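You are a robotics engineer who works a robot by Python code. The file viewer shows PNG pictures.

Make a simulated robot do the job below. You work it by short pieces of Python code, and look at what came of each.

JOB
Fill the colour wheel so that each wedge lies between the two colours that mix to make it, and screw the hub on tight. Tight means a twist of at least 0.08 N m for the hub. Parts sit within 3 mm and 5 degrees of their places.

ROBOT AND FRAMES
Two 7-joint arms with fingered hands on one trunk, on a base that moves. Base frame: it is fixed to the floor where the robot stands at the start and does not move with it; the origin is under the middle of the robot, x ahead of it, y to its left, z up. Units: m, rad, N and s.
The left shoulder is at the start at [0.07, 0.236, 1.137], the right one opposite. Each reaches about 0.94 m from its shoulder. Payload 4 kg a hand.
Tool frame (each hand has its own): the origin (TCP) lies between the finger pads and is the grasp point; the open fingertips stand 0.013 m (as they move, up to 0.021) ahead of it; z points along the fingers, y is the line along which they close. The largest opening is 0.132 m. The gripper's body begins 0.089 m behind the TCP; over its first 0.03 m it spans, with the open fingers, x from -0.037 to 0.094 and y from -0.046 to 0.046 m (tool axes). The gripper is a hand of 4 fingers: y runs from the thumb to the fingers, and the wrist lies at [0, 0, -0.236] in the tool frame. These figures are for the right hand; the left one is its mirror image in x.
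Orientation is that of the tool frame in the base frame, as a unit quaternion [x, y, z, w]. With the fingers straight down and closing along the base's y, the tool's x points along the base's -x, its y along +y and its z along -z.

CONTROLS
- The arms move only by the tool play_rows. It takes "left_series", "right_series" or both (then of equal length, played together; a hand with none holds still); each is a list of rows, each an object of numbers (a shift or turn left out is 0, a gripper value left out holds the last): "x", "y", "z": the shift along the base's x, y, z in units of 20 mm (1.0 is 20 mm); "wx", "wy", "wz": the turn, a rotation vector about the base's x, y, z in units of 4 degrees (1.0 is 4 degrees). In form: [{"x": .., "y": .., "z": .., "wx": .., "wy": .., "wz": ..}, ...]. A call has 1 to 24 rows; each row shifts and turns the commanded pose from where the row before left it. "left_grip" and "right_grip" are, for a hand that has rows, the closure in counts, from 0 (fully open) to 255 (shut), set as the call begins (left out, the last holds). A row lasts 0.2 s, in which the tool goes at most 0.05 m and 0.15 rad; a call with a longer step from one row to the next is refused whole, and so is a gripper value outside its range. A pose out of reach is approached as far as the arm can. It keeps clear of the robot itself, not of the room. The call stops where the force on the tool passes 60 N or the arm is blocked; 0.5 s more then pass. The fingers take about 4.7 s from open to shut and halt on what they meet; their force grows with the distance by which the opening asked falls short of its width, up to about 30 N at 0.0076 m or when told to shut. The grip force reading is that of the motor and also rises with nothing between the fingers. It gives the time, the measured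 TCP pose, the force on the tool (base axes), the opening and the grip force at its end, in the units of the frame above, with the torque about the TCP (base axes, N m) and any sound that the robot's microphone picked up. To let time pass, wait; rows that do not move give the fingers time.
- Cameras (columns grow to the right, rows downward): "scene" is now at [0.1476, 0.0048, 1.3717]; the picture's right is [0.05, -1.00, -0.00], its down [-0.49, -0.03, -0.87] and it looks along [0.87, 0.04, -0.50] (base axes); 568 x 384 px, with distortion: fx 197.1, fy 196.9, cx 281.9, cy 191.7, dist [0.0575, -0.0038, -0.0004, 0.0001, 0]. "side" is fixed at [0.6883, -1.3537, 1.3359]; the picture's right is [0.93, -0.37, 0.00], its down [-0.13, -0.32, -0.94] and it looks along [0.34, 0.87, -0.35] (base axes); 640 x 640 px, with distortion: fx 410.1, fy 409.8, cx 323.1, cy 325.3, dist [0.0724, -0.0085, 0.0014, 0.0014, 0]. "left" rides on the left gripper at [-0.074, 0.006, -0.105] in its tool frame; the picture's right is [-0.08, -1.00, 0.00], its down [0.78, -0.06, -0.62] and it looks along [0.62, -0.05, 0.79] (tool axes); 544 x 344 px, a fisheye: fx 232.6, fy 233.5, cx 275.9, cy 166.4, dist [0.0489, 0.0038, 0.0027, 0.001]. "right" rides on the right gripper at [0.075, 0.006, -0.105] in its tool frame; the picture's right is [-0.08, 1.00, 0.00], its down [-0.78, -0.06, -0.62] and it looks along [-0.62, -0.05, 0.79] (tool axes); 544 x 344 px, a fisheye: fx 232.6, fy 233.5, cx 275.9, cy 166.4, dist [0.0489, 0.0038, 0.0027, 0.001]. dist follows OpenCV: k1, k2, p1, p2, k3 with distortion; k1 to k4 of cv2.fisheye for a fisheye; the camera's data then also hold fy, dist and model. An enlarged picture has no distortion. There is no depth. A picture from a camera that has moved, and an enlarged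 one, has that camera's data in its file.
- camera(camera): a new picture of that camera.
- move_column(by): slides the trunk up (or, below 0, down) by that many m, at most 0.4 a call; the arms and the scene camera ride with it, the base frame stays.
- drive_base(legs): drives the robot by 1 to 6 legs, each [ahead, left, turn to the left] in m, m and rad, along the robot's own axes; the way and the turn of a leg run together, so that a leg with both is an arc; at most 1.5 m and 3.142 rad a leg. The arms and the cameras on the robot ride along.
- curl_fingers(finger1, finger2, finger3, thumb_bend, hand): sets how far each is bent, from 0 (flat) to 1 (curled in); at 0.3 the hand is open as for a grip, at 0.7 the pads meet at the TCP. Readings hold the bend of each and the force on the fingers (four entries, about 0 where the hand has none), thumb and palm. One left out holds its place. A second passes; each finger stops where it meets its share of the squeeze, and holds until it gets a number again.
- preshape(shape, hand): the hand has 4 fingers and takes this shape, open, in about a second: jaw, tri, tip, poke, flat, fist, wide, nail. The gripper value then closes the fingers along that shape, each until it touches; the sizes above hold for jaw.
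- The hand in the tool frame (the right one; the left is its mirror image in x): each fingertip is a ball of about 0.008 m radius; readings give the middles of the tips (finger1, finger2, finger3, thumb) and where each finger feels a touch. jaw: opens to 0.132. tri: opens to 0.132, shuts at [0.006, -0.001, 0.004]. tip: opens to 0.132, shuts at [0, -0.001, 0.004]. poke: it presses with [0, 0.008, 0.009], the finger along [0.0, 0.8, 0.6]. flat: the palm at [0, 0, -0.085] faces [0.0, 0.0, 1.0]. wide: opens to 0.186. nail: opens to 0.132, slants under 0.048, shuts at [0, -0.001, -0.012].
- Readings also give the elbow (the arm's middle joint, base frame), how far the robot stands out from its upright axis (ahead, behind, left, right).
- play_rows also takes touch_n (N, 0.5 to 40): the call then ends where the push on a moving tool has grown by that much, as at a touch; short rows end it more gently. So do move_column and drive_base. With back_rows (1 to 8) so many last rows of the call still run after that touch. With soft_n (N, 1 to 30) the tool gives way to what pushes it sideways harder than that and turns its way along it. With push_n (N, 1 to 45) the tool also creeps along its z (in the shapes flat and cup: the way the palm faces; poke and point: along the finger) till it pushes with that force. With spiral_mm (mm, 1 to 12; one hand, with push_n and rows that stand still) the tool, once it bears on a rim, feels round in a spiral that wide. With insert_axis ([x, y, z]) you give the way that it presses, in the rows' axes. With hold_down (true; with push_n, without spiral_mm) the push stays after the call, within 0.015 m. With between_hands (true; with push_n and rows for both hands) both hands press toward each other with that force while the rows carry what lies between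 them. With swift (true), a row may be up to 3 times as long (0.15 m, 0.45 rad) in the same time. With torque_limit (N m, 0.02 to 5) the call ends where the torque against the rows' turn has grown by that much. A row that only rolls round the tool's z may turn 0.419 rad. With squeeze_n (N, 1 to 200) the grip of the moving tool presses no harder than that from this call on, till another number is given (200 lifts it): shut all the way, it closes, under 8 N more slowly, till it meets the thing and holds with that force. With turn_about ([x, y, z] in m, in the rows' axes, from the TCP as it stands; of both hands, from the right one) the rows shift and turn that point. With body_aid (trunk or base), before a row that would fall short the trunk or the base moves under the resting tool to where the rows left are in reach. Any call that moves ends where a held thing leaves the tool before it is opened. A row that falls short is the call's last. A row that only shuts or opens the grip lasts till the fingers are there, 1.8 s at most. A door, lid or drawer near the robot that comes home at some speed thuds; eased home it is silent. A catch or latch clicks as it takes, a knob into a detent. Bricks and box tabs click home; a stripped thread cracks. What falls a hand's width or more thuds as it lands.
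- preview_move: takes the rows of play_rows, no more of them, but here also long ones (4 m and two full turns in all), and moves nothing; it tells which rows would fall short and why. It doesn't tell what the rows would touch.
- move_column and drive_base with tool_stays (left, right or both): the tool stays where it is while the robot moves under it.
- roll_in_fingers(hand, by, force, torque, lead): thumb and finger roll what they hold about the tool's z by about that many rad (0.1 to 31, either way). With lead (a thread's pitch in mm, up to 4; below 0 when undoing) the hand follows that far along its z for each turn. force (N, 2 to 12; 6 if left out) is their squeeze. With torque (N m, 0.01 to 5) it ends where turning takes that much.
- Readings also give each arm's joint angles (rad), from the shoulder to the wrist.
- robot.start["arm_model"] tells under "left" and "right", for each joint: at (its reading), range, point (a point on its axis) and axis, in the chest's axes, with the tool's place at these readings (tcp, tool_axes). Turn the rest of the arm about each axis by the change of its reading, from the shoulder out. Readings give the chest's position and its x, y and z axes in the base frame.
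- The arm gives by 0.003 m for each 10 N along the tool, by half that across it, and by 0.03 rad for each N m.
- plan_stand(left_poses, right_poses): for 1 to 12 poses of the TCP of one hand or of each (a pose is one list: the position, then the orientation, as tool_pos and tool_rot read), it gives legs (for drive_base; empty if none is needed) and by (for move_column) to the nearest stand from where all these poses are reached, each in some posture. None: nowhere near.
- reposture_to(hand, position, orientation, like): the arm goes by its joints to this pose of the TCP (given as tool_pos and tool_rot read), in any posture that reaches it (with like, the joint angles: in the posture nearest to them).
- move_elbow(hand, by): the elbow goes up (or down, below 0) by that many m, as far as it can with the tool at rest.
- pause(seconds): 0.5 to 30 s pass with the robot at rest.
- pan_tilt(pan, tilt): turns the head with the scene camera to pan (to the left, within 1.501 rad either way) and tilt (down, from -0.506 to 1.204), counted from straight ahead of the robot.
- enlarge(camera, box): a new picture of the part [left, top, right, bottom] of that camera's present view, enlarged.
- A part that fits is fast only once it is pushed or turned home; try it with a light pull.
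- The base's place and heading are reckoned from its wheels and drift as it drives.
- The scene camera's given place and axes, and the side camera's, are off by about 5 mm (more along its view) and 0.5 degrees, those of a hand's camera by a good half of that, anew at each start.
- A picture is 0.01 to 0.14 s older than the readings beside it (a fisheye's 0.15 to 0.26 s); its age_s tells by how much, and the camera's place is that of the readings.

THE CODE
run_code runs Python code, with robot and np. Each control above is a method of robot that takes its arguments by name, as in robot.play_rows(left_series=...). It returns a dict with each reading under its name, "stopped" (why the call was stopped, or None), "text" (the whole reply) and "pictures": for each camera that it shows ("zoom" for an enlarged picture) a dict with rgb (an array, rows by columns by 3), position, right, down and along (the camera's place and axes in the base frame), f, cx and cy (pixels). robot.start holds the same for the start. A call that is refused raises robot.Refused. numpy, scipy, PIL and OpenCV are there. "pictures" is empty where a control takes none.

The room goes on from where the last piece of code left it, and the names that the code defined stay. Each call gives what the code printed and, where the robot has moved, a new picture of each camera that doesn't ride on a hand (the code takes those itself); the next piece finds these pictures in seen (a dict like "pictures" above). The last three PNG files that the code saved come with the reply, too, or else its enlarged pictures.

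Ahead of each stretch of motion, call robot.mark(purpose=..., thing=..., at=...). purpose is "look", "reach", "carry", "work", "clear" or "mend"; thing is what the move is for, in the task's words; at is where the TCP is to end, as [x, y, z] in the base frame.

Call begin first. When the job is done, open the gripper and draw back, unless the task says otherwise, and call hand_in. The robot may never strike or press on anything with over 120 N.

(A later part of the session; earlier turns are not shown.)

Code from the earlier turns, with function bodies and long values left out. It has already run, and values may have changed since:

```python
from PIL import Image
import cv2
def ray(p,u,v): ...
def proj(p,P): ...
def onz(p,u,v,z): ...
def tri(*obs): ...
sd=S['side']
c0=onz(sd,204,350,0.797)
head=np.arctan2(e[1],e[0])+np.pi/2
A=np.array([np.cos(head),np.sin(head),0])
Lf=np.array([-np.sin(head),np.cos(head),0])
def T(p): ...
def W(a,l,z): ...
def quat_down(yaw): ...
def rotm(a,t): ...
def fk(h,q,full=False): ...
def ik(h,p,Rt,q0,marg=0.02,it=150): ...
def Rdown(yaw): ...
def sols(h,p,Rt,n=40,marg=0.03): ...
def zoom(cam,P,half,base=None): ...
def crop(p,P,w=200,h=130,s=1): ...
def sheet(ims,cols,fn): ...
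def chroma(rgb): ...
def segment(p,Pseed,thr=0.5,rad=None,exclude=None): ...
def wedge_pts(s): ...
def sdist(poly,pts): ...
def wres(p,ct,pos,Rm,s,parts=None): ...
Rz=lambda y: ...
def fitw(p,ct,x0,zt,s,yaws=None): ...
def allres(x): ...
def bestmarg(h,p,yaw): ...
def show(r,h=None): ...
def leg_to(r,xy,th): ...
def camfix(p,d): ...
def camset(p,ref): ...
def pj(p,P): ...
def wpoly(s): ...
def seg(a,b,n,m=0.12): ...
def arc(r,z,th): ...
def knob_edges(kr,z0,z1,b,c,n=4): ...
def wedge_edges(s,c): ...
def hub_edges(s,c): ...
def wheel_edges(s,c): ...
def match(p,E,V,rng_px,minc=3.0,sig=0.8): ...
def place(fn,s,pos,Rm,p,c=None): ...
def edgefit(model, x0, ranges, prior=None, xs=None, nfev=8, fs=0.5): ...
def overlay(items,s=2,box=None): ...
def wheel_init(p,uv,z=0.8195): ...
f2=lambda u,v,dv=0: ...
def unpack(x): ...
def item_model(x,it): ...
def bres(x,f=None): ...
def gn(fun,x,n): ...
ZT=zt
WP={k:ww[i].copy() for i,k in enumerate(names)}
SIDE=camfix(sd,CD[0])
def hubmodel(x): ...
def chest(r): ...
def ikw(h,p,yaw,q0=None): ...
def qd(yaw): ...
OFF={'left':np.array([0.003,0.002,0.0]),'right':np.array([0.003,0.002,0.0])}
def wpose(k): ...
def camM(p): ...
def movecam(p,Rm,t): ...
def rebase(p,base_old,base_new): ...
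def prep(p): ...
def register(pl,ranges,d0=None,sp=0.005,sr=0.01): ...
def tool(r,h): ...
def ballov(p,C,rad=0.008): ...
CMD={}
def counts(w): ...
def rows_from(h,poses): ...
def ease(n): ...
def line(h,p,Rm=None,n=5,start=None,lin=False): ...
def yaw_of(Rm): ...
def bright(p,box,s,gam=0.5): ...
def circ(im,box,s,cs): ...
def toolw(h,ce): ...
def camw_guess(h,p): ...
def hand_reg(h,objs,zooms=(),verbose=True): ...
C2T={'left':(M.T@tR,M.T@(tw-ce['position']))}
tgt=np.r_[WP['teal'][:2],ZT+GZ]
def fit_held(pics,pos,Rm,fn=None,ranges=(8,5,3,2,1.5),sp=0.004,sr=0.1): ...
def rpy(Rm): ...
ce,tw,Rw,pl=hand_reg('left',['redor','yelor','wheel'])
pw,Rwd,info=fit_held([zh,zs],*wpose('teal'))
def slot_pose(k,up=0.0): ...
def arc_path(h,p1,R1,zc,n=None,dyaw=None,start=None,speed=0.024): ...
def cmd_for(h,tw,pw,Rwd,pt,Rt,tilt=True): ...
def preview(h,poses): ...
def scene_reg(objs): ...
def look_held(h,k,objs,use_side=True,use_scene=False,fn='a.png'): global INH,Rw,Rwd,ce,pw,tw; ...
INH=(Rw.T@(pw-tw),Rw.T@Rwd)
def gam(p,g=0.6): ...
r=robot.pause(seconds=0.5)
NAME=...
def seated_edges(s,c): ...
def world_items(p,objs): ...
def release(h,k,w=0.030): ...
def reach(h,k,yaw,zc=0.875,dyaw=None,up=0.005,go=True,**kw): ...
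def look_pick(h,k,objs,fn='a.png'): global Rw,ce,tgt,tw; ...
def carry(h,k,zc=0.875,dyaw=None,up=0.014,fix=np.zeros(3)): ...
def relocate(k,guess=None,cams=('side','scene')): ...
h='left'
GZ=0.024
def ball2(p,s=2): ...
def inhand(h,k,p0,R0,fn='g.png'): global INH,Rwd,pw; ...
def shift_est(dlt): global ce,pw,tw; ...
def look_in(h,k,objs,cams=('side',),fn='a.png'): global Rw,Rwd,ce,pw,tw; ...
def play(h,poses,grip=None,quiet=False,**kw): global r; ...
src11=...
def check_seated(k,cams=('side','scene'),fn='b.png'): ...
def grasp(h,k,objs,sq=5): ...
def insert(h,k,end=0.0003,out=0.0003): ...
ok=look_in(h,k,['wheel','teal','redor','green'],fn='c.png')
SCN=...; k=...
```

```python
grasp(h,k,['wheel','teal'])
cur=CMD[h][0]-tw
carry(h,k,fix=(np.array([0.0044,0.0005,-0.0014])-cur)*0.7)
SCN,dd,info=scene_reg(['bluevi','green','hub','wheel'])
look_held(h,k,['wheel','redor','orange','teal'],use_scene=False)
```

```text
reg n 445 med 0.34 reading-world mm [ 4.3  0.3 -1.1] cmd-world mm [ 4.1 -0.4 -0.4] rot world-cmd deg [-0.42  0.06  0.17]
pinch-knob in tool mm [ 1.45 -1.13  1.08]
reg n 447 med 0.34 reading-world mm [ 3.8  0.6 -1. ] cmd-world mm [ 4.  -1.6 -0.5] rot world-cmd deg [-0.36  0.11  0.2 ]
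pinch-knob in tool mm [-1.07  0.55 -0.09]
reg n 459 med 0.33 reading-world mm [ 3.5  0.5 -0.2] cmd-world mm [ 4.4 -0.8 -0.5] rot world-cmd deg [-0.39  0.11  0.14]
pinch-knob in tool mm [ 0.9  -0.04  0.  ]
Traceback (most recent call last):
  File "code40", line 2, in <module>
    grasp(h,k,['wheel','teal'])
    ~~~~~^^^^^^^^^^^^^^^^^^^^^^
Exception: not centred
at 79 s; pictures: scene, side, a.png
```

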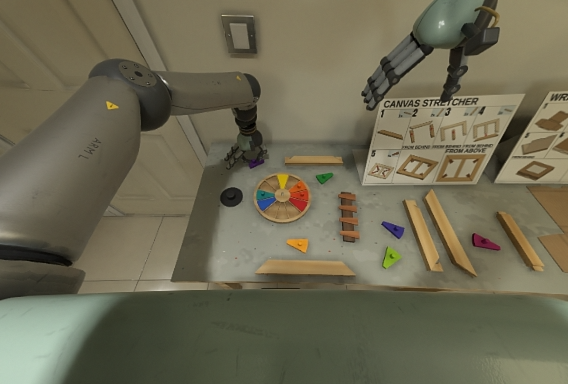

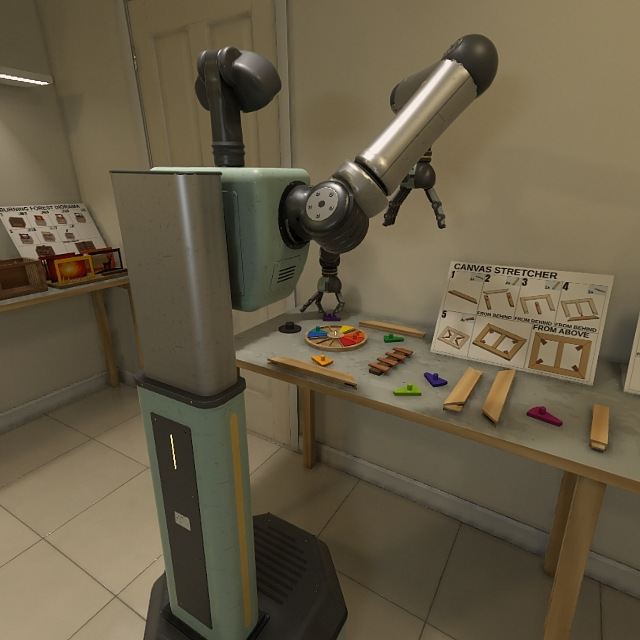

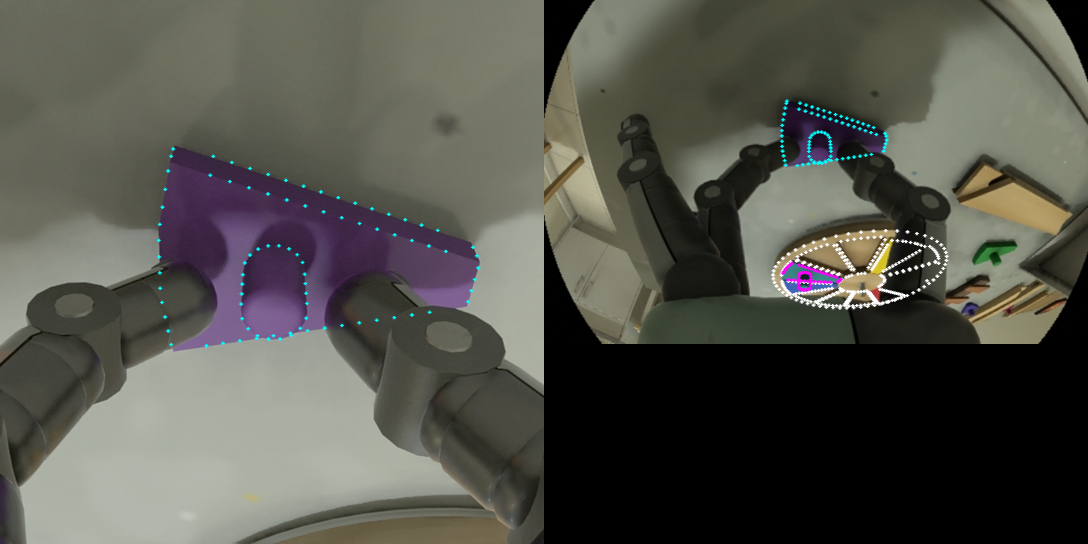

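```python
src12=r'''
def grasp(h,k,objs,sq=5,gain=0.6):
    for i in range(3):
        e=Rw.T@(tw-tgt); big=abs(e[2])>0.002
        dlt=-Rw@(e*[gain if big else 0.5,gain if big else 0.5,0.9 if big else 0.5]); p1=CMD[h][0]+dlt
        play(h,line(h,p1,n=3 if big else 1)+line(h,p1,n=1)*2,grip=counts(0.021),quiet=True)
        look_pick(h,k,objs); e=Rw.T@(tw-tgt)
        if abs(e[0])<0.00055 and abs(e[1])<0.0015 and abs(e[2])<0.0011: break
    else: raise Exception('not centred')
    play(h,[CMD[h]],grip=255,squeeze_n=sq); kx,info=inhand(h,k,*wpose(k),fn=None); f=r[h+'_finger forces']
    ok=f[1]>2.5 and f[4]>2.5 and abs(kx[0])<1.2 and abs(r[h+'_touch'][1][0]+r[h+'_touch'][3][0])<0.0022 and info['n']>40
    if not ok: inhand(h,k,*wpose(k)); raise Exception('doubtful hold')
def insert(h,k,end=0.0005,out=0.0002,gain=0.85):
    sp,sR=slot_pose(k); e=pw-sp; e[2]=0; p1,R1=cmd_for(h,tw,pw,Rwd,sp+(1-gain)*e,sR)
    path=line(h,p1+sR@[out+0.0003,0,0.0098],R1,3,lin=True); path+=line(h,p1+sR@[out+0.0003,0,0.0083],R1,1,start=path[-1])
    path+=line(h,p1+sR@[out-0.0002,0,0.0068],R1,1,start=path[-1]); path+=line(h,p1+sR@[out-0.0002,0,end],R1,5,start=path[-1],lin=True); path+=[path[-1]]*2
    play(h,path,touch_n=2.5)
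'''
exec(src12)
grasp(h,k,['wheel','teal'])
cur=CMD[h][0]-tw
carry(h,k,fix=(np.array([0.0044,0.0005,-0.0014])-cur)*0.7)
SCN,dd,info=scene_reg(['bluevi','green','hub','wheel'])
look_held(h,k,['wheel','redor','orange','teal'],use_scene=False)
```

```text
reg n 456 med 0.33 reading-world mm [ 3.4  0.3 -0.3] cmd-world mm [ 4.6 -0.7 -0.6] rot world-cmd deg [-0.39  0.11  0.16]
pinch-knob in tool mm [ 0.64  0.1  -0.1 ]
reg n 460 med 0.36 reading-world mm [ 5.1  0.9 -1. ] cmd-world mm [ 4.3 -1.1 -0.7] rot world-cmd deg [-0.38  0.1   0.18]
pinch-knob in tool mm [-0.2   0.04 -0.24]
stopped: None | pos [1.2687 0.0329 0.8268] err mm [ 0.8  2.  -0.2] rot err [ 0.    0.   -0.19] F [0.01, 0.06, 0.41] w 0.0088 ff [0.0, 4.5, 0.1, 0.0, 4.6, 0.0] q [1.609, 0.061, -2.238, 0.864, -1.052, 0.44, -1.936] 
 knob(19mm) in tool [-0.28 -0.29  4.68] ypr change [ 0.13 -0.19  2.02] 60 0.16 touch [None, [0.0006, 0.0055, 0.0048], None, [0.0001, -0.0074, 0.0035]] [0.1, 0.68, 0.1, 0.66] 82.1
preview: every row is in reach
left fingertips at the last pose, as now bent (base frame): [[1.064, -0.243, 0.852], [1.142, -0.213, 0.843], [1.091, -0.28, 0.851], [1.164, -0.196, 0.845]]
stopped: None | pos [ 1.1521 -0.2054  0.8474] err mm [-0.8  0.6 -0.8] rot err [-0.1  -0.09 -0.21] F [0.48, -0.03, 0.03] w 0.0084 ff [0.1, 4.4, 0.0, 0.1, 4.4, 0.1] q [1.669, 0.113, -1.965, 1.796, -1.21, 0.009, 0.077] 
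 tips [[-0.0233, 0.0912, -0.0036], [0.0003, 0.0121, 0.0056], [0.0227, 0.0914, -0.0039], [-0.0001, -0.0152, 0.0032]] [0.12, 0.68, 0.13, 0.67]
reg n 599 med 0.25 reading-world mm [ 4.3  1.5 -2.1] cmd-world mm [ 5.1  0.9 -1.3] rot world-cmd deg [-0.16 -0.2  -0.03]
 hand only: in slot mm [ 0.68  0.17 13.6 ] ypr [-0.26  1.81 -0.94] 64 0.19
 all views: in slot mm [ 0.65  0.32 13.03] ypr [-0.2   1.87 -1.69] 130 0.42
at 86 s; pictures: scene, side, a.png
```

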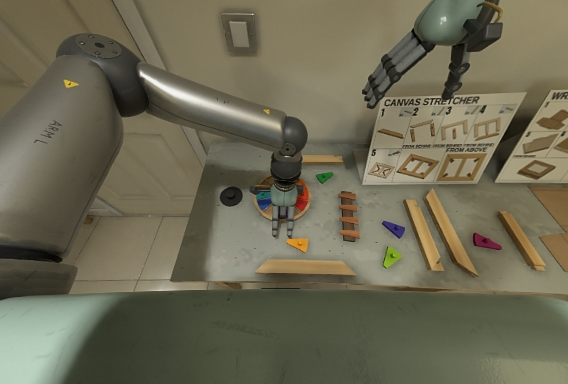

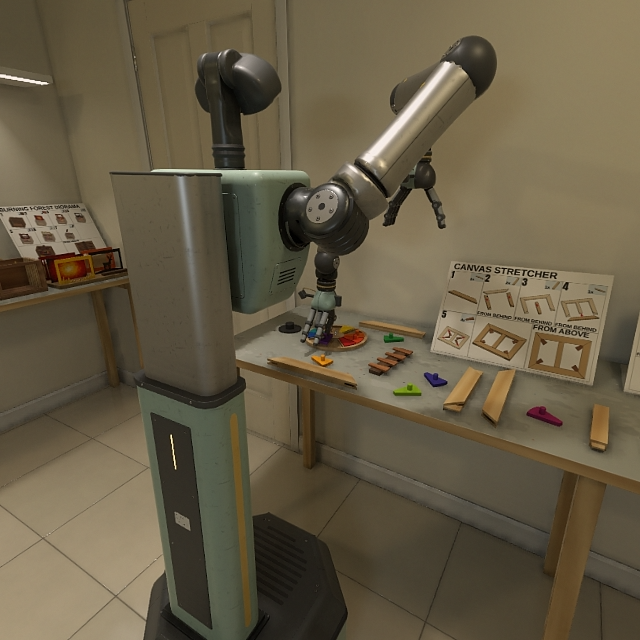

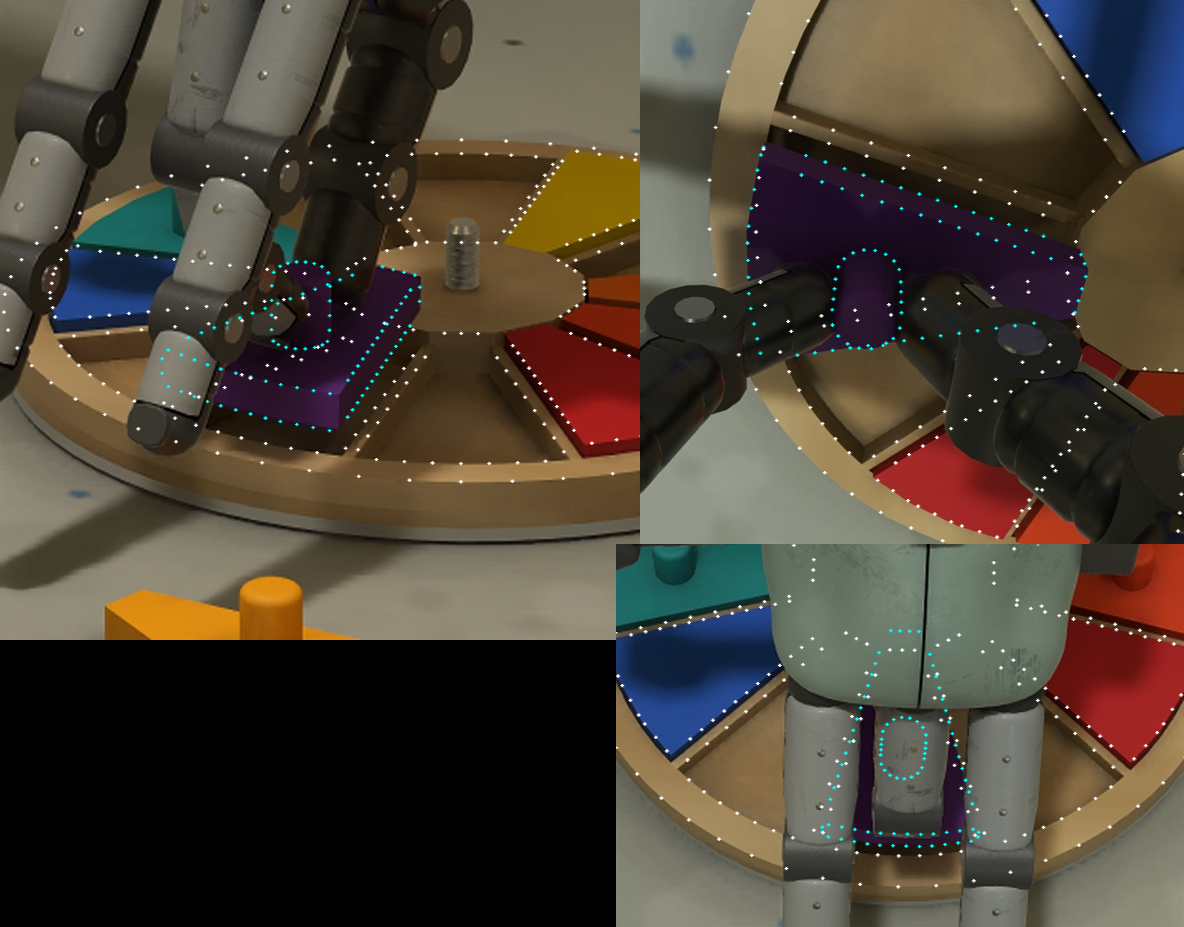

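```python
insert(h,k)
ok=look_in(h,k,['wheel','teal','redor','orange'],fn='c.png'); print(ok,r['chest position'])
```

```text
stopped: None | pos [ 1.1526 -0.2043  0.8346] err mm [-0.8  0.1 -1.1] rot err [ 0.02 -0.17 -0.09] F [0.15, 0.15, -0.08] w 0.0083 ff [0.0, 4.5, 0.1, 0.1, 4.4, 0.1] q [1.639, 0.138, -1.974, 1.768, -1.175, 0.016, 0.03] 
reg n 598 med 0.25 reading-world mm [ 3.9  0.4 -2.1] cmd-world mm [ 4.6  0.3 -1.1] rot world-cmd deg [-0.04 -0.24  0.02]
 by hand pose: in slot mm [-0.66 -0.19  0.26] ypr [ 0.04  0.11 -0.07]
 seen: in slot mm [-0.51 -0.03  0.06] ypr [-0.07  0.26  0.57] 83 0.23
True [0.8101, -0.4634, 1.249]
at 89 s; pictures: scene, side, c.png
```

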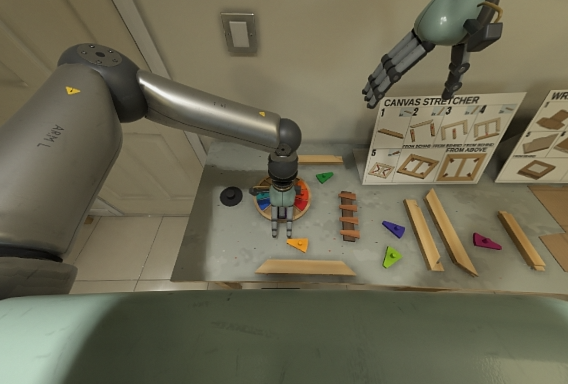

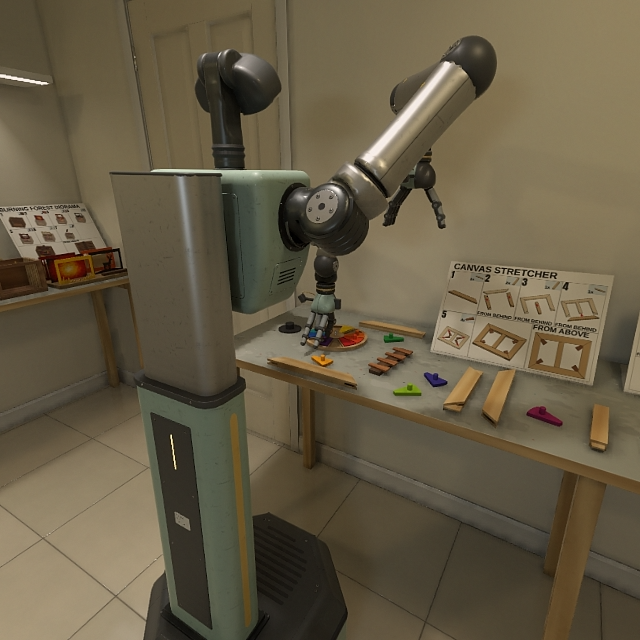

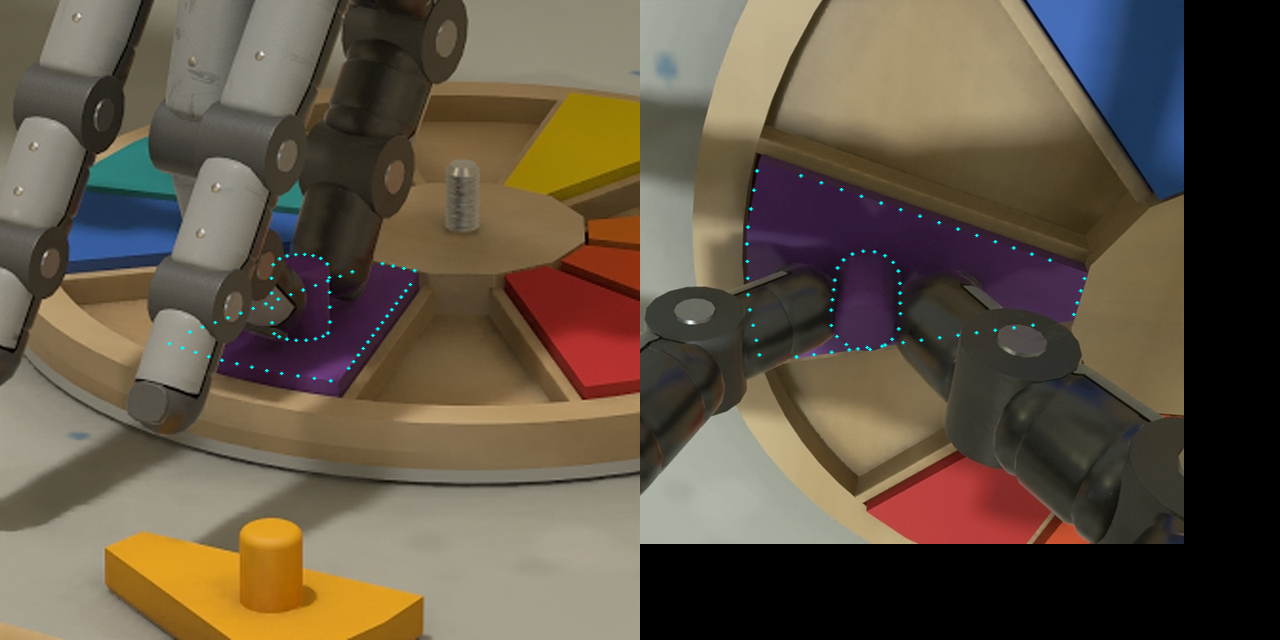

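```python
release(h,k,w=0.027)
pk=W(0.27,0.03,0.95); path=arc_path(h,pk,Rdown(head+np.radians(90)),0.93); o=preview(h,path)
robot.mark(purpose='clear',thing=NAME[k],at=pk.round(4).tolist())
if 'every row is in reach' in o['text']: play(h,path)
SCN,dd,info=scene_reg(['wheel','yelor','green','bluevi','redvi']); check_seated('violet')
zz=camset(zoom('scene',W(0.17,-0.8,ZT),115,SCN),SCN)
def ortho(p,a0,a1,l0,l1,z,res=0.0006):
    aa=np.arange(a1,a0,-res); ll=np.arange(l1,l0,-res); Lg,Ag=np.meshgrid(ll,aa)
    P=c0+Ag[...,None]*A+Lg[...,None]*Lf; P[...,2]=z; uv=pj(p,P.reshape(-1,3)).reshape(*Ag.shape,2).astype(np.float32)
    return cv2.remap(p['rgb'],uv[...,0],uv[...,1],cv2.INTER_CUBIC),(lambda P:(int((l1-T(P)[1])/res),int((a1-T(P)[0])/res)))
im,px=ortho(zz,-0.02,0.42,-1.15,-0.45,ZT+0.02)
def draw_hand(im,px,P,yaw,col):
    Rm=Rdown(yaw)
    for x in (-0.023,0.023):
        for y in (0.078,0.09,0.102): cv2.circle(im,px(P+Rm@[x,y,0]),int(0.009/0.0006),col,1,cv2.LINE_AA)
    for y in (-0.024,0.022): cv2.circle(im,px(P+Rm@[0,y,0]),int(0.009/0.0006),col,1,cv2.LINE_AA)
for kk,ys in dict(bluevi=[144,114],redvi=[-24,-54],yelgr=[47]).items():
    for y,col in zip(ys,[(255,255,255),(0,255,255)]): draw_hand(im,px,np.r_[WP[kk][:2],0],head+np.radians(y),col)
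Image.fromarray(im).save('a.png')
zb_=camset(zoom('side',W(0.1,-0.85,ZT),60,SIDE),SIDE); Image.fromarray(zb_['rgb']).save('c.png')
```

```text
stopped: None | pos [ 1.1526 -0.2042  0.8347] err mm [-0.8  0.2 -1. ] rot err [ 0.02 -0.17 -0.09] F [0.03, -0.25, 0.22] w 0.0269 ff [0.1, 0.0, 0.0, 0.1, 0.0, 0.0] q [1.639, 0.138, -1.974, 1.768, -1.176, 0.016, 0.03] 
preview: every row is in reach
left fingertips at the last pose, as now bent (base frame): [[0.881, 0.068, 0.961], [0.958, 0.098, 0.944], [0.908, 0.031, 0.961], [0.994, 0.125, 0.945]]
stopped: None | pos [0.9761 0.1129 0.9497] err mm [-0.8  2.1 -0.3] rot err [-0.05  0.15  0.12] F [-0.4, -0.3, 0.4] w 0.0269 ff [0.0, 0.0, 0.1, 0.0, 0.1, 0.1] q [2.066, 1.009, -2.213, 1.908, -1.285, 0.171, -0.737] 
violet in slot mm [-0.51 -0.41 -0.23] ypr [-0.02  0.11 -0.15] 128 0.2
at 96 s; pictures: scene, side, b.png, a.png, c.png
```

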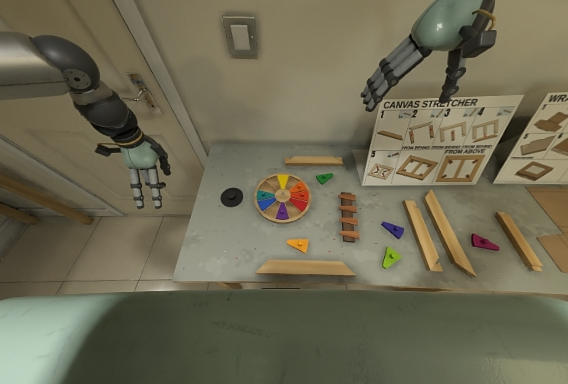

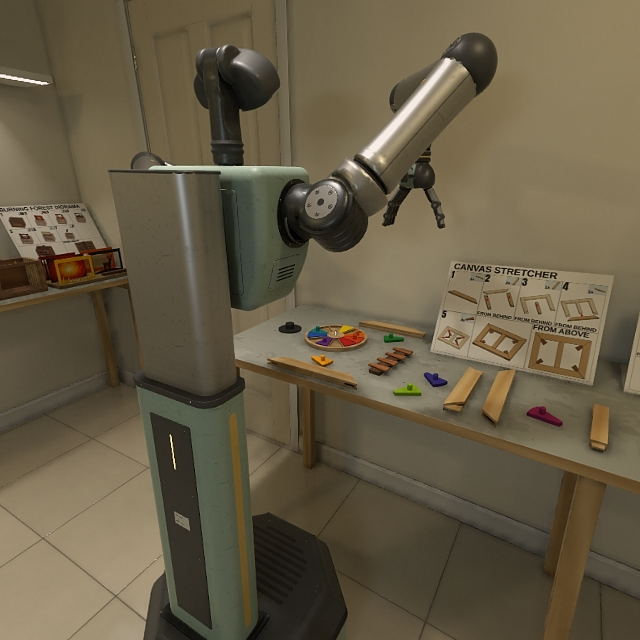

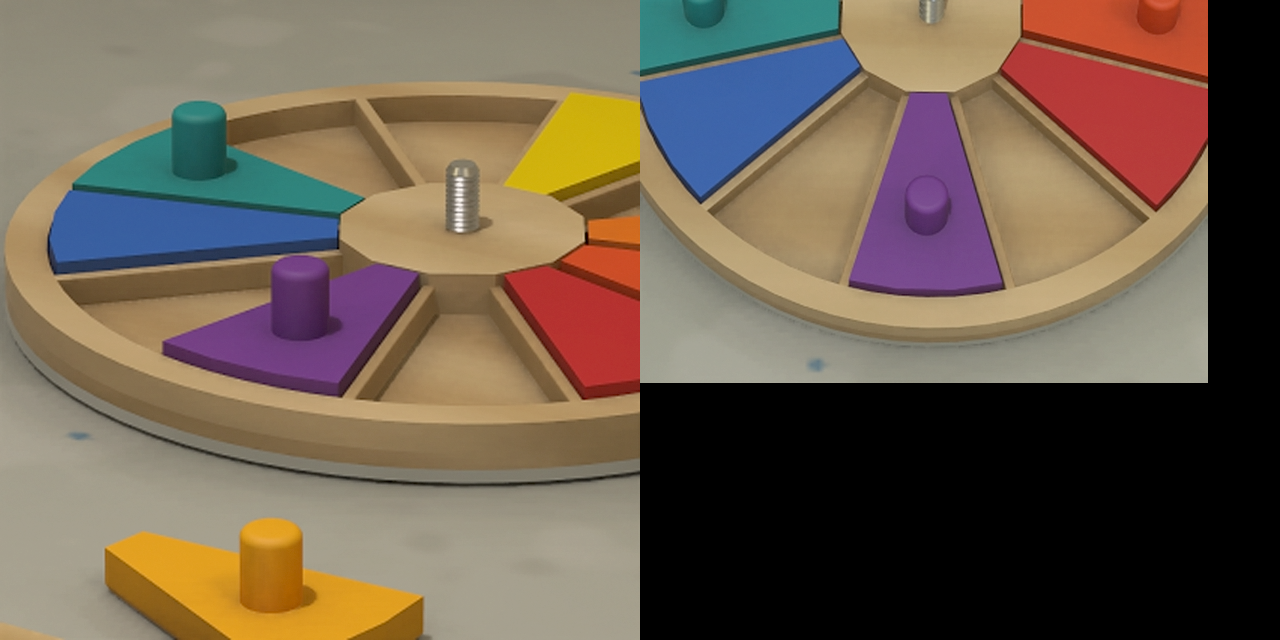

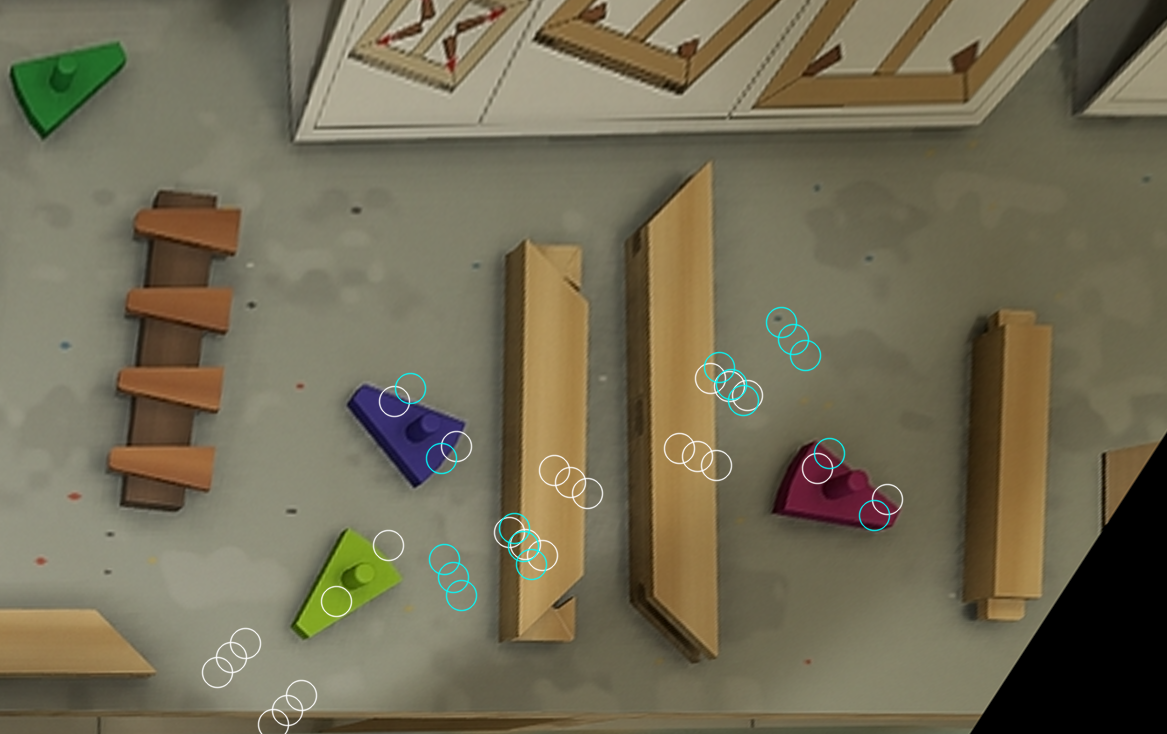

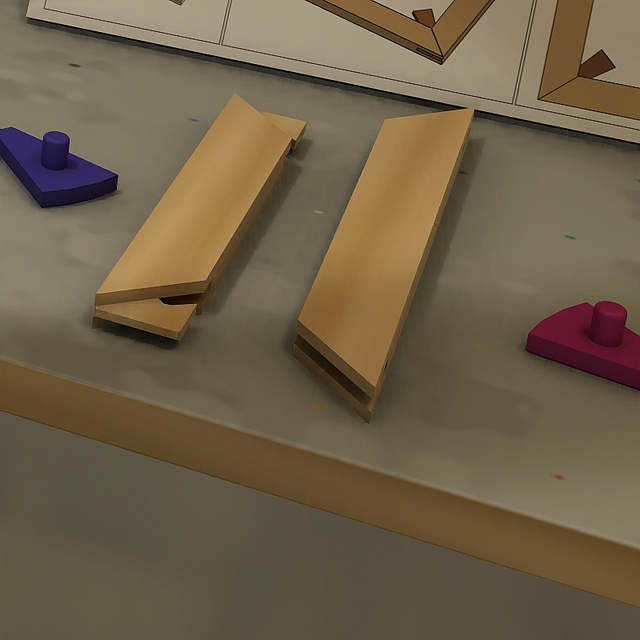

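```python
h='right';k='yelor'; OFF[h]=np.array([0.0045,0.0005,-0.0014]); cp,cR=chest(r)
pg=np.r_[WP[k][:2],ZT+GZ]+OFF[h]; yw=WP[k][2]+np.pi/2
robot.mark(purpose='reach',thing=NAME[k],at=pg.round(4).tolist())
r=robot.preshape(shape='tip',hand=h)
ph=np.r_[pg[:2],0.91]; m,q=ikw(h,ph,yw); print(m,q)
r=robot.reposture_to(hand=h,position=ph.tolist(),orientation=qd(yw),like=q.tolist()); show(r); print(ph)
assert r['stopped'] is None
CMD[h]=(ph.copy(),Rdown(yw))
path=line(h,np.r_[pg[:2],0.842],n=17)
r=play(h,path+[path[-1]]*3,grip=counts(0.030)); print(r[h+'_fingertips'],r[h+'_bend'])
hl=robot.camera(camera=h)['pictures'][h]
d,info=register([(hl,['yelor','wheel','violet','redor','hub'])],[10,7,5,3,2],np.r_[-OFF[h],0,0,0]); print(d,info)
tp,tR=tool(r,h); tips=[tp+tR@np.array(f) for f in r[h+'_fingertips']]
za=camset(zoom('side',tp-[0,0,0.01],24,sd),SIDE); zb=zoom(h,tp-[0,0,0.015],80,hl)
sheet([ballov(gam(za),[t-OFF[h] for t in tips]),ballov(gam(zb),tips)],2,'b.png')
overlay(world_items(camfix(hl,d),['yelor','wheel','violet','redor','hub']),2).save('a.png')
```

```text
0.15 [ 1.8792  0.2791 -2.003   2.3382 -1.1202 -0.015   2.215 ]
stopped: None clock 103.2 base [0.8027, -0.4633, 0.657] chest [0.8088, -0.4608, 1.2558]
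  left pos [0.976, 0.113, 0.9495] rot [0.896, -0.445, 0.0, 0.002] F [-0.1, 0.1, 0.5] w 0.0269 gf 0.1 q [2.066, 1.007, -2.213, 1.909, -1.286, 0.173, -0.735]
  right pos [1.1018, -0.3179, 0.9107] rot [-0.216, 0.976, -0.002, -0.001] F [0.0, 0.4, 0.4] w 0.1318 gf 0.2 q [1.866, 0.29, -1.986, 2.346, -1.14, -0.017, 2.215]
[ 1.1017 -0.3176  0.91  ]
stopped: None | pos [ 1.1017 -0.3176  0.842 ] err mm [-0.  0.  0.] rot err [-0.14  0.09  0.23] F [0.22, -0.31, 0.01] w 0.03 ff [0.1, 0.0, 0.0, 0.0, 0.0, 0.1] q [1.717, 0.248, -2.107, 2.244, -1.084, -0.187, 2.133] 
[[0.0233, 0.1015, -0.0104], [-0.0001, 0.0229, 0.0045], [-0.0225, 0.101, -0.0104], [0.0002, -0.0243, 0.0041]] [0.02, 0.61, 0.02, 0.61]
[-0.0039 -0.002   0.0098 -0.0018 -0.0052  0.0124] {'n': 456, 'med': 0.3523628569589911, 'sd': array([0.0002, 0.0002, 0.0004, 0.0009, 0.0012, 0.0006])}
at 107 s; pictures: scene, side, b.png, a.png
```

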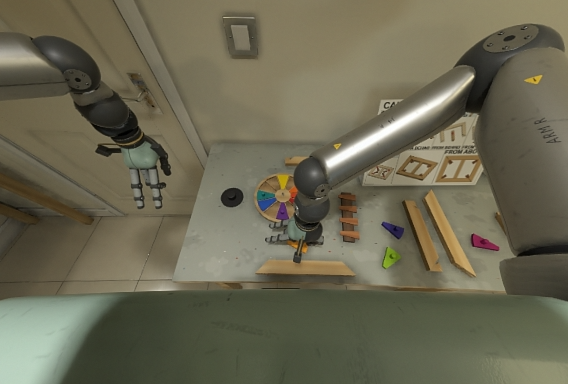

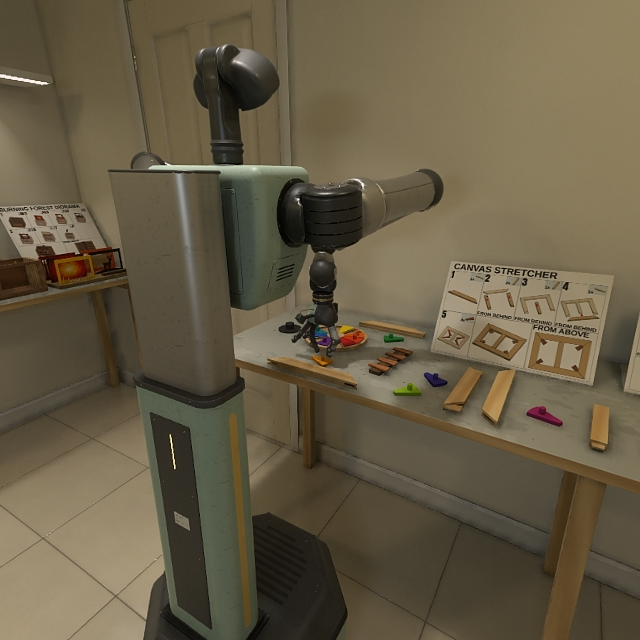

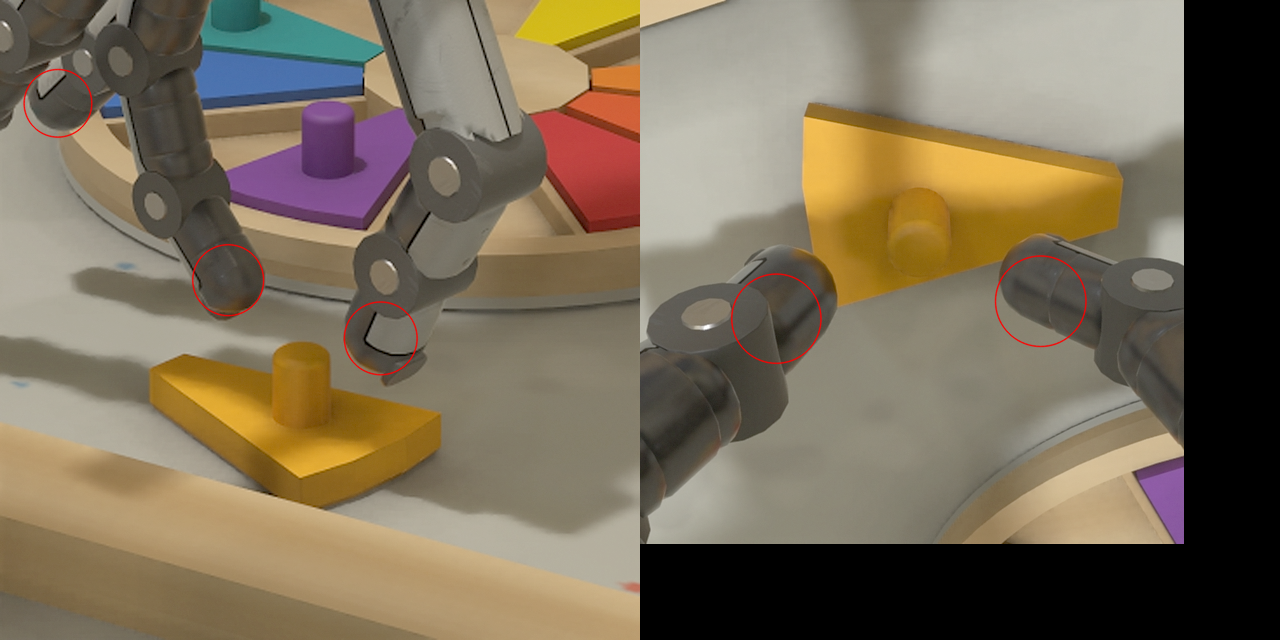

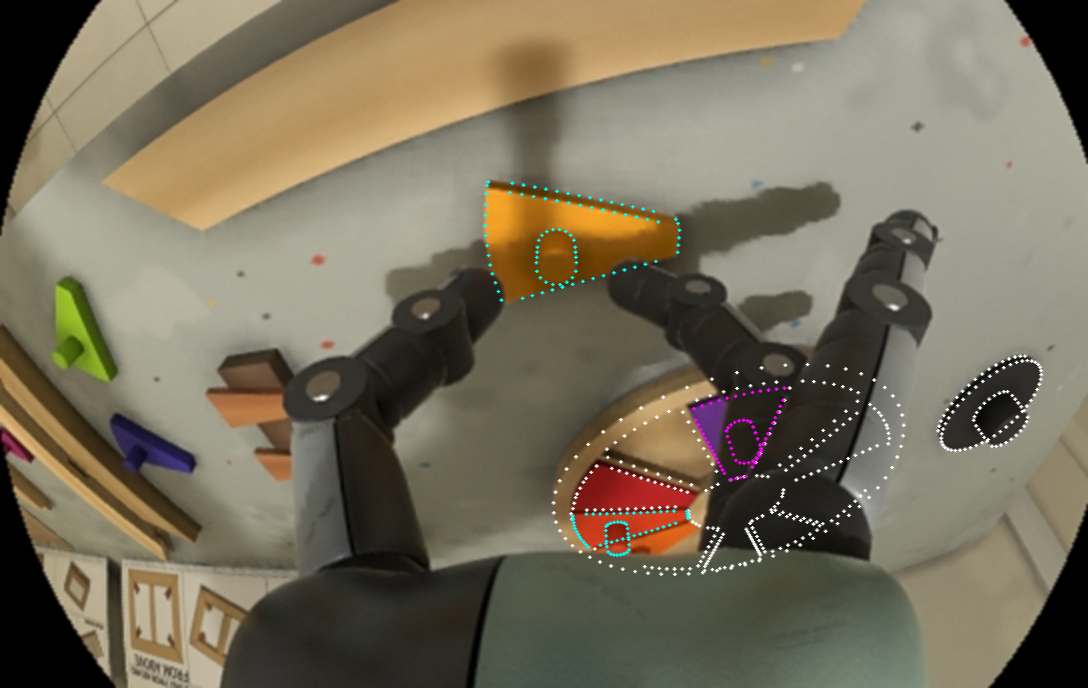

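```python
for z0 in (0.003,0.006,0.009):
    d1,info=register([(hl,['yelor','yelgr','bluevi','hub','redor'])],[6,4,3,2],np.r_[-0.004,-0.002,z0,0,0,0]); print(d1,info['n'],info['med'])
cg=camfix(hl,d1)
hz=[(hl,['yelor','yelgr','bluevi','hub','redor','wheel']),(zb,['yelor']),(zoom(h,wpose('redor')[0],70,cg),['wheel','redor'])]
d,info=register(hz,[8,5,3,2,1.5],d1); print(d,info)
ce=camfix(hl,d)
sheet([overlay(world_items(gam(camfix(p,d)),o),1) for p,o in hz[1:]],2,'b.png')
ca=[(230,279,31.5),(384,337,38)]; cb=[(398,273,38),(149,294,47)]
b1=(100,190,470,400); b2=(90,190,460,400)
sheet([circ(bright(za,b1,3),b1,3,ca),circ(bright(zb,b2,3),b2,3,cb)],1,'a.png')
for i,j in enumerate([1,3]):
    X,e=tri((za,*ca[i][:2]),(camfix(zb,d),*cb[i][:2])); print(X,e,'reading-world mm',(tips[j]-X)*1000,'rel knob (tool)',tR.T@(X-np.r_[WP[k][:2],ZT])*1000)
```

```text
[-0.0056 -0.0051  0.0039  0.0164 -0.0096  0.0098] 330 0.4466435025473907
[-0.0035 -0.0018  0.0107 -0.0035 -0.0018  0.0116] 425 0.2207507772807114
[-0.0035 -0.0018  0.0107 -0.0035 -0.0018  0.0116] 425 0.2216056246711658
[-0.0034 -0.002   0.0107 -0.0043  0.0001  0.0118] {'n': 790, 'med': 0.3281638981088214, 'sd': array([0.    , 0.    , 0.0001, 0.0002, 0.0004, 0.0002])}
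[ 1.0877 -0.2981  0.8393] [np.float64(0.00015935499737926631), np.float64(0.00015935499737923091)] reading-world mm [ 4.4128  1.337  -1.8341] rel knob (tool) [  0.2737  22.0507 -35.8639]
[ 1.1084 -0.34    0.8394] [np.float64(0.00022951725712169662), np.float64(0.0002295172571219235)] reading-world mm [ 3.3451  0.3179 -1.5041] rel knob (tool) [ -0.8251 -24.6754 -35.938 ]
at 107 s; pictures: b.png, a.png
```

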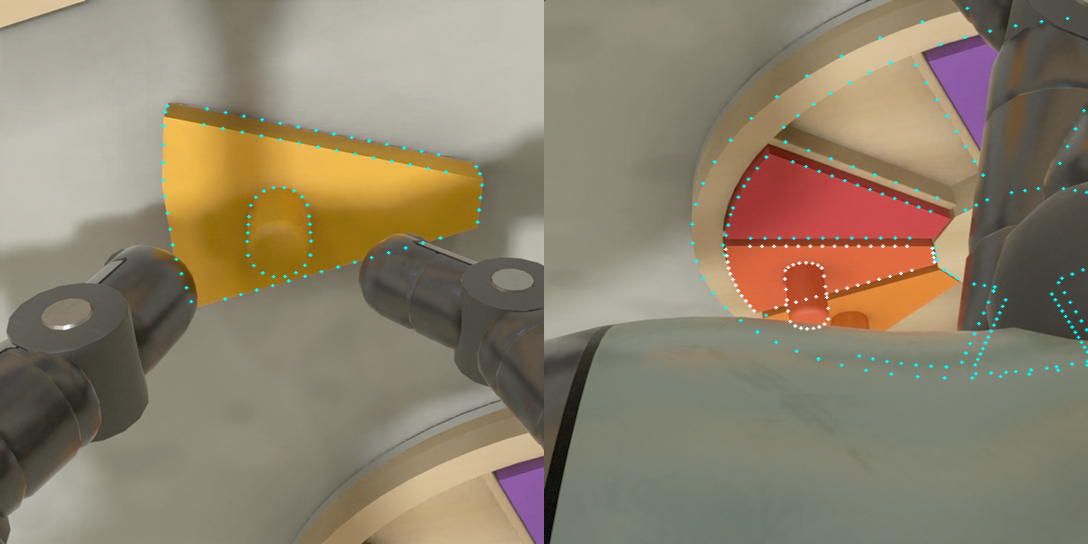

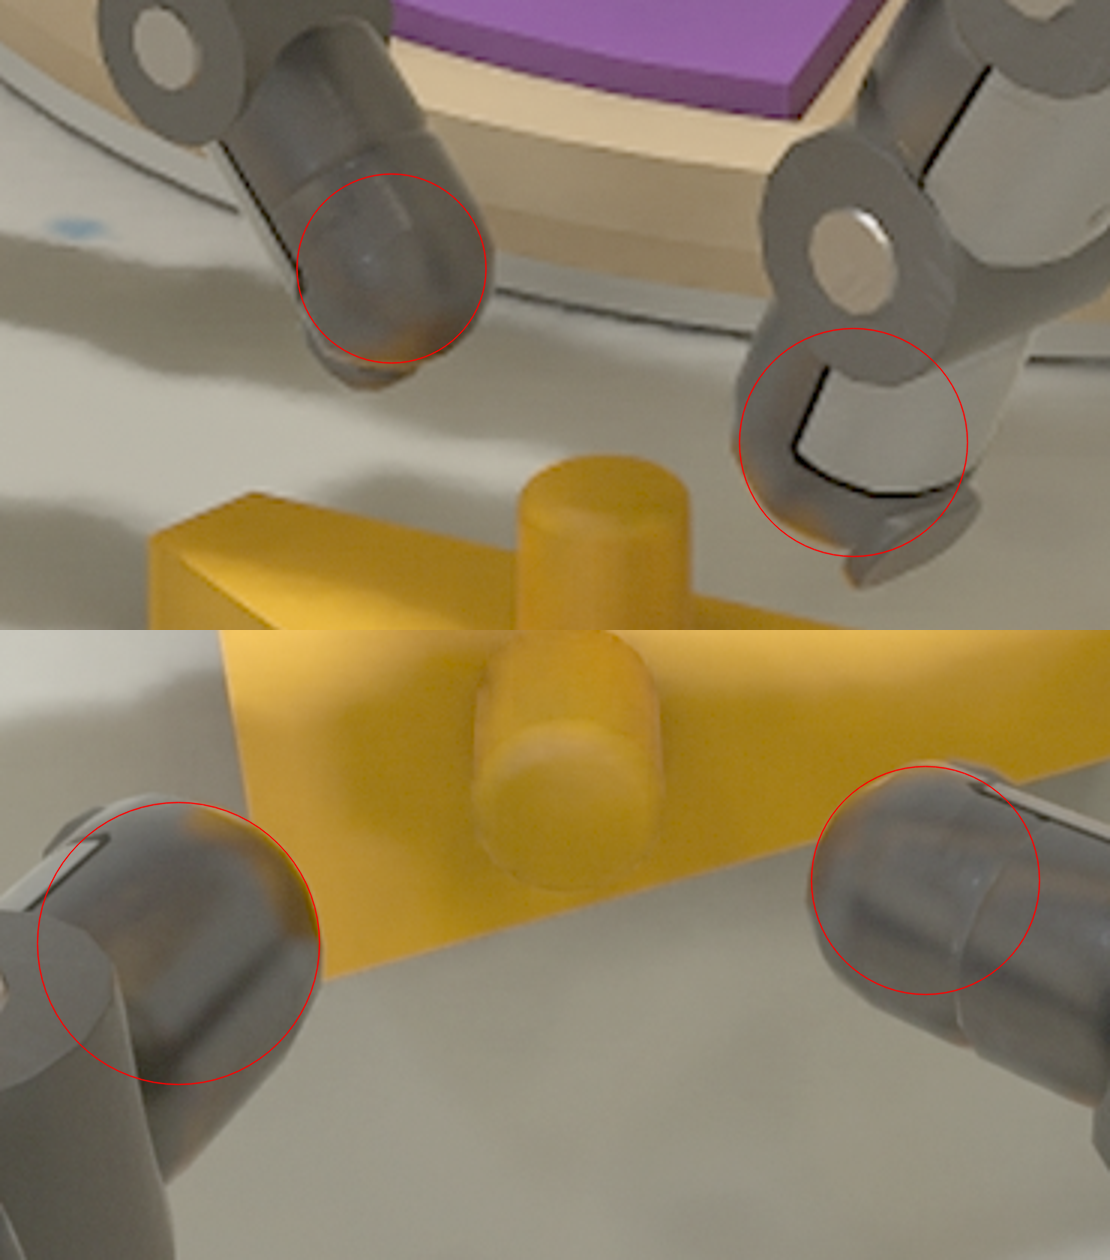

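```python
ca=[(231.3,279),(382.5,335.5)]; cb=[(397.5,273.5),(149.3,294)]
Xs=[tri((za,*ca[i]),(camfix(zb,d),*cb[i])) for i in range(2)]
for X,e in Xs: print(e,tR.T@(X-np.r_[WP[k][:2],ZT])*1000)
mid=(Xs[0][0]+Xs[1][0])/2; tw=mid-tR@[0,-0.0007,0.0043]; Rw=tR.copy()
M=camM(ce); C2T[h]=(M.T@tR,M.T@(tw-ce['position'])); print(tp-tw,tR.T@(ce['position']-tw))
tgt=np.r_[WP[k][:2],ZT+GZ]; print(Rw.T@(tw-tgt)*1000)
exec(src12.replace("0.9 if big else 0.5","(1-0.0004/abs(e[2])) if big else 0.5"))
grasp(h,k,['wheel','yelgr','bluevi','hub','redor'])
carry(h,k)
SCN,dd,info=scene_reg(['teal','hub','wheel'])
look_held(h,k,['wheel','redor','orange','teal'],use_scene=False); print(r[h+'_touch'],(INH[0]+INH[1]@[0,0,0.019])*1000)
```

```text
[np.float64(0.0002288704389943906), np.float64(0.00022887043899445875)] [  0.0572  21.9406 -35.7946]
[np.float64(0.00024871449004587717), np.float64(0.0002487144900458001)] [ -0.5421 -24.5067 -36.3522]
[ 0.004   0.0008 -0.0018] [ 0.0748  0.0047 -0.1133]
[ -0.2997  -0.5465 -16.3735]
reg n 606 med 0.30 reading-world mm [ 5.9 -0.5 -1.6] cmd-world mm [ 4.3 -1.1 -2.2] rot world-cmd deg [-0.24 -0.11 -0.  ]
pinch-knob in tool mm [-0.67  1.68 -0.8 ]
reg n 571 med 0.31 reading-world mm [ 4.6  0.5 -2.1] cmd-world mm [ 4.6 -0.8 -2.3] rot world-cmd deg [-0.22 -0.06  0.01]
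pinch-knob in tool mm [ 0.11  0.66 -0.49]
stopped: None | pos [ 1.1015 -0.317   0.8259] err mm [0.1 1.3 0.3] rot err [-0.25  0.06  0.23] F [0.29, 0.12, 0.23] w 0.0098 ff [0.0, 5.0, 0.0, 0.1, 5.1, 0.1] q [1.679, 0.241, -2.129, 2.218, -1.072, -0.223, 2.112] 
 knob(19mm) in tool [-0.03  0.37  4.49] ypr change [-0.25 -1.27 -0.17] 64 0.22 touch [None, [-0.0003, 0.0072, 0.0053], None, [-0.0003, -0.0058, 0.0025]] [0.08, 0.67, 0.08, 0.67] 110.5
preview: every row is in reach
right fingertips at the last pose, as now bent (base frame): [[1.191, -0.189, 0.856], [1.271, -0.156, 0.842], [1.185, -0.143, 0.856], [1.297, -0.153, 0.843]]
stopped: None | pos [ 1.2818 -0.1552  0.8461] err mm [-1.2 -0.9 -0.8] rot err [ 0.09 -0.46 -0.21] F [0.05, 0.07, 0.22] w 0.0091 ff [0.1, 4.8, 0.1, 0.1, 4.8, 0.1] q [1.749, 0.117, -2.21, 1.407, -0.974, 0.283, 0.278] 
 tips [[0.0223, 0.082, 0.0007], [0.0004, 0.0124, 0.0052], [-0.0227, 0.0824, 0.0027], [-0.0001, -0.0137, 0.003]] [0.23, 0.67, 0.22, 0.67]
reg n 523 med 0.35 reading-world mm [ 3.   0.9 -0.9] cmd-world mm [ 4.1  1.8 -0.1] rot world-cmd deg [ 0.11 -0.18 -0.07]
 hand only: in slot mm [ 0.4  -2.11 11.49] ypr [ 0.12 -1.01  1.31] 60 0.16
 all views: in slot mm [ 0.48 -2.56 12.11] ypr [-0.34 -1.46  0.63] 127 0.32
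[None, [0.0, 0.0071, 0.0048], None, [-0.0002, -0.0061, 0.0038]] [0.1245 0.5233 4.1357]
at 115 s; pictures: scene, side, a.png
```

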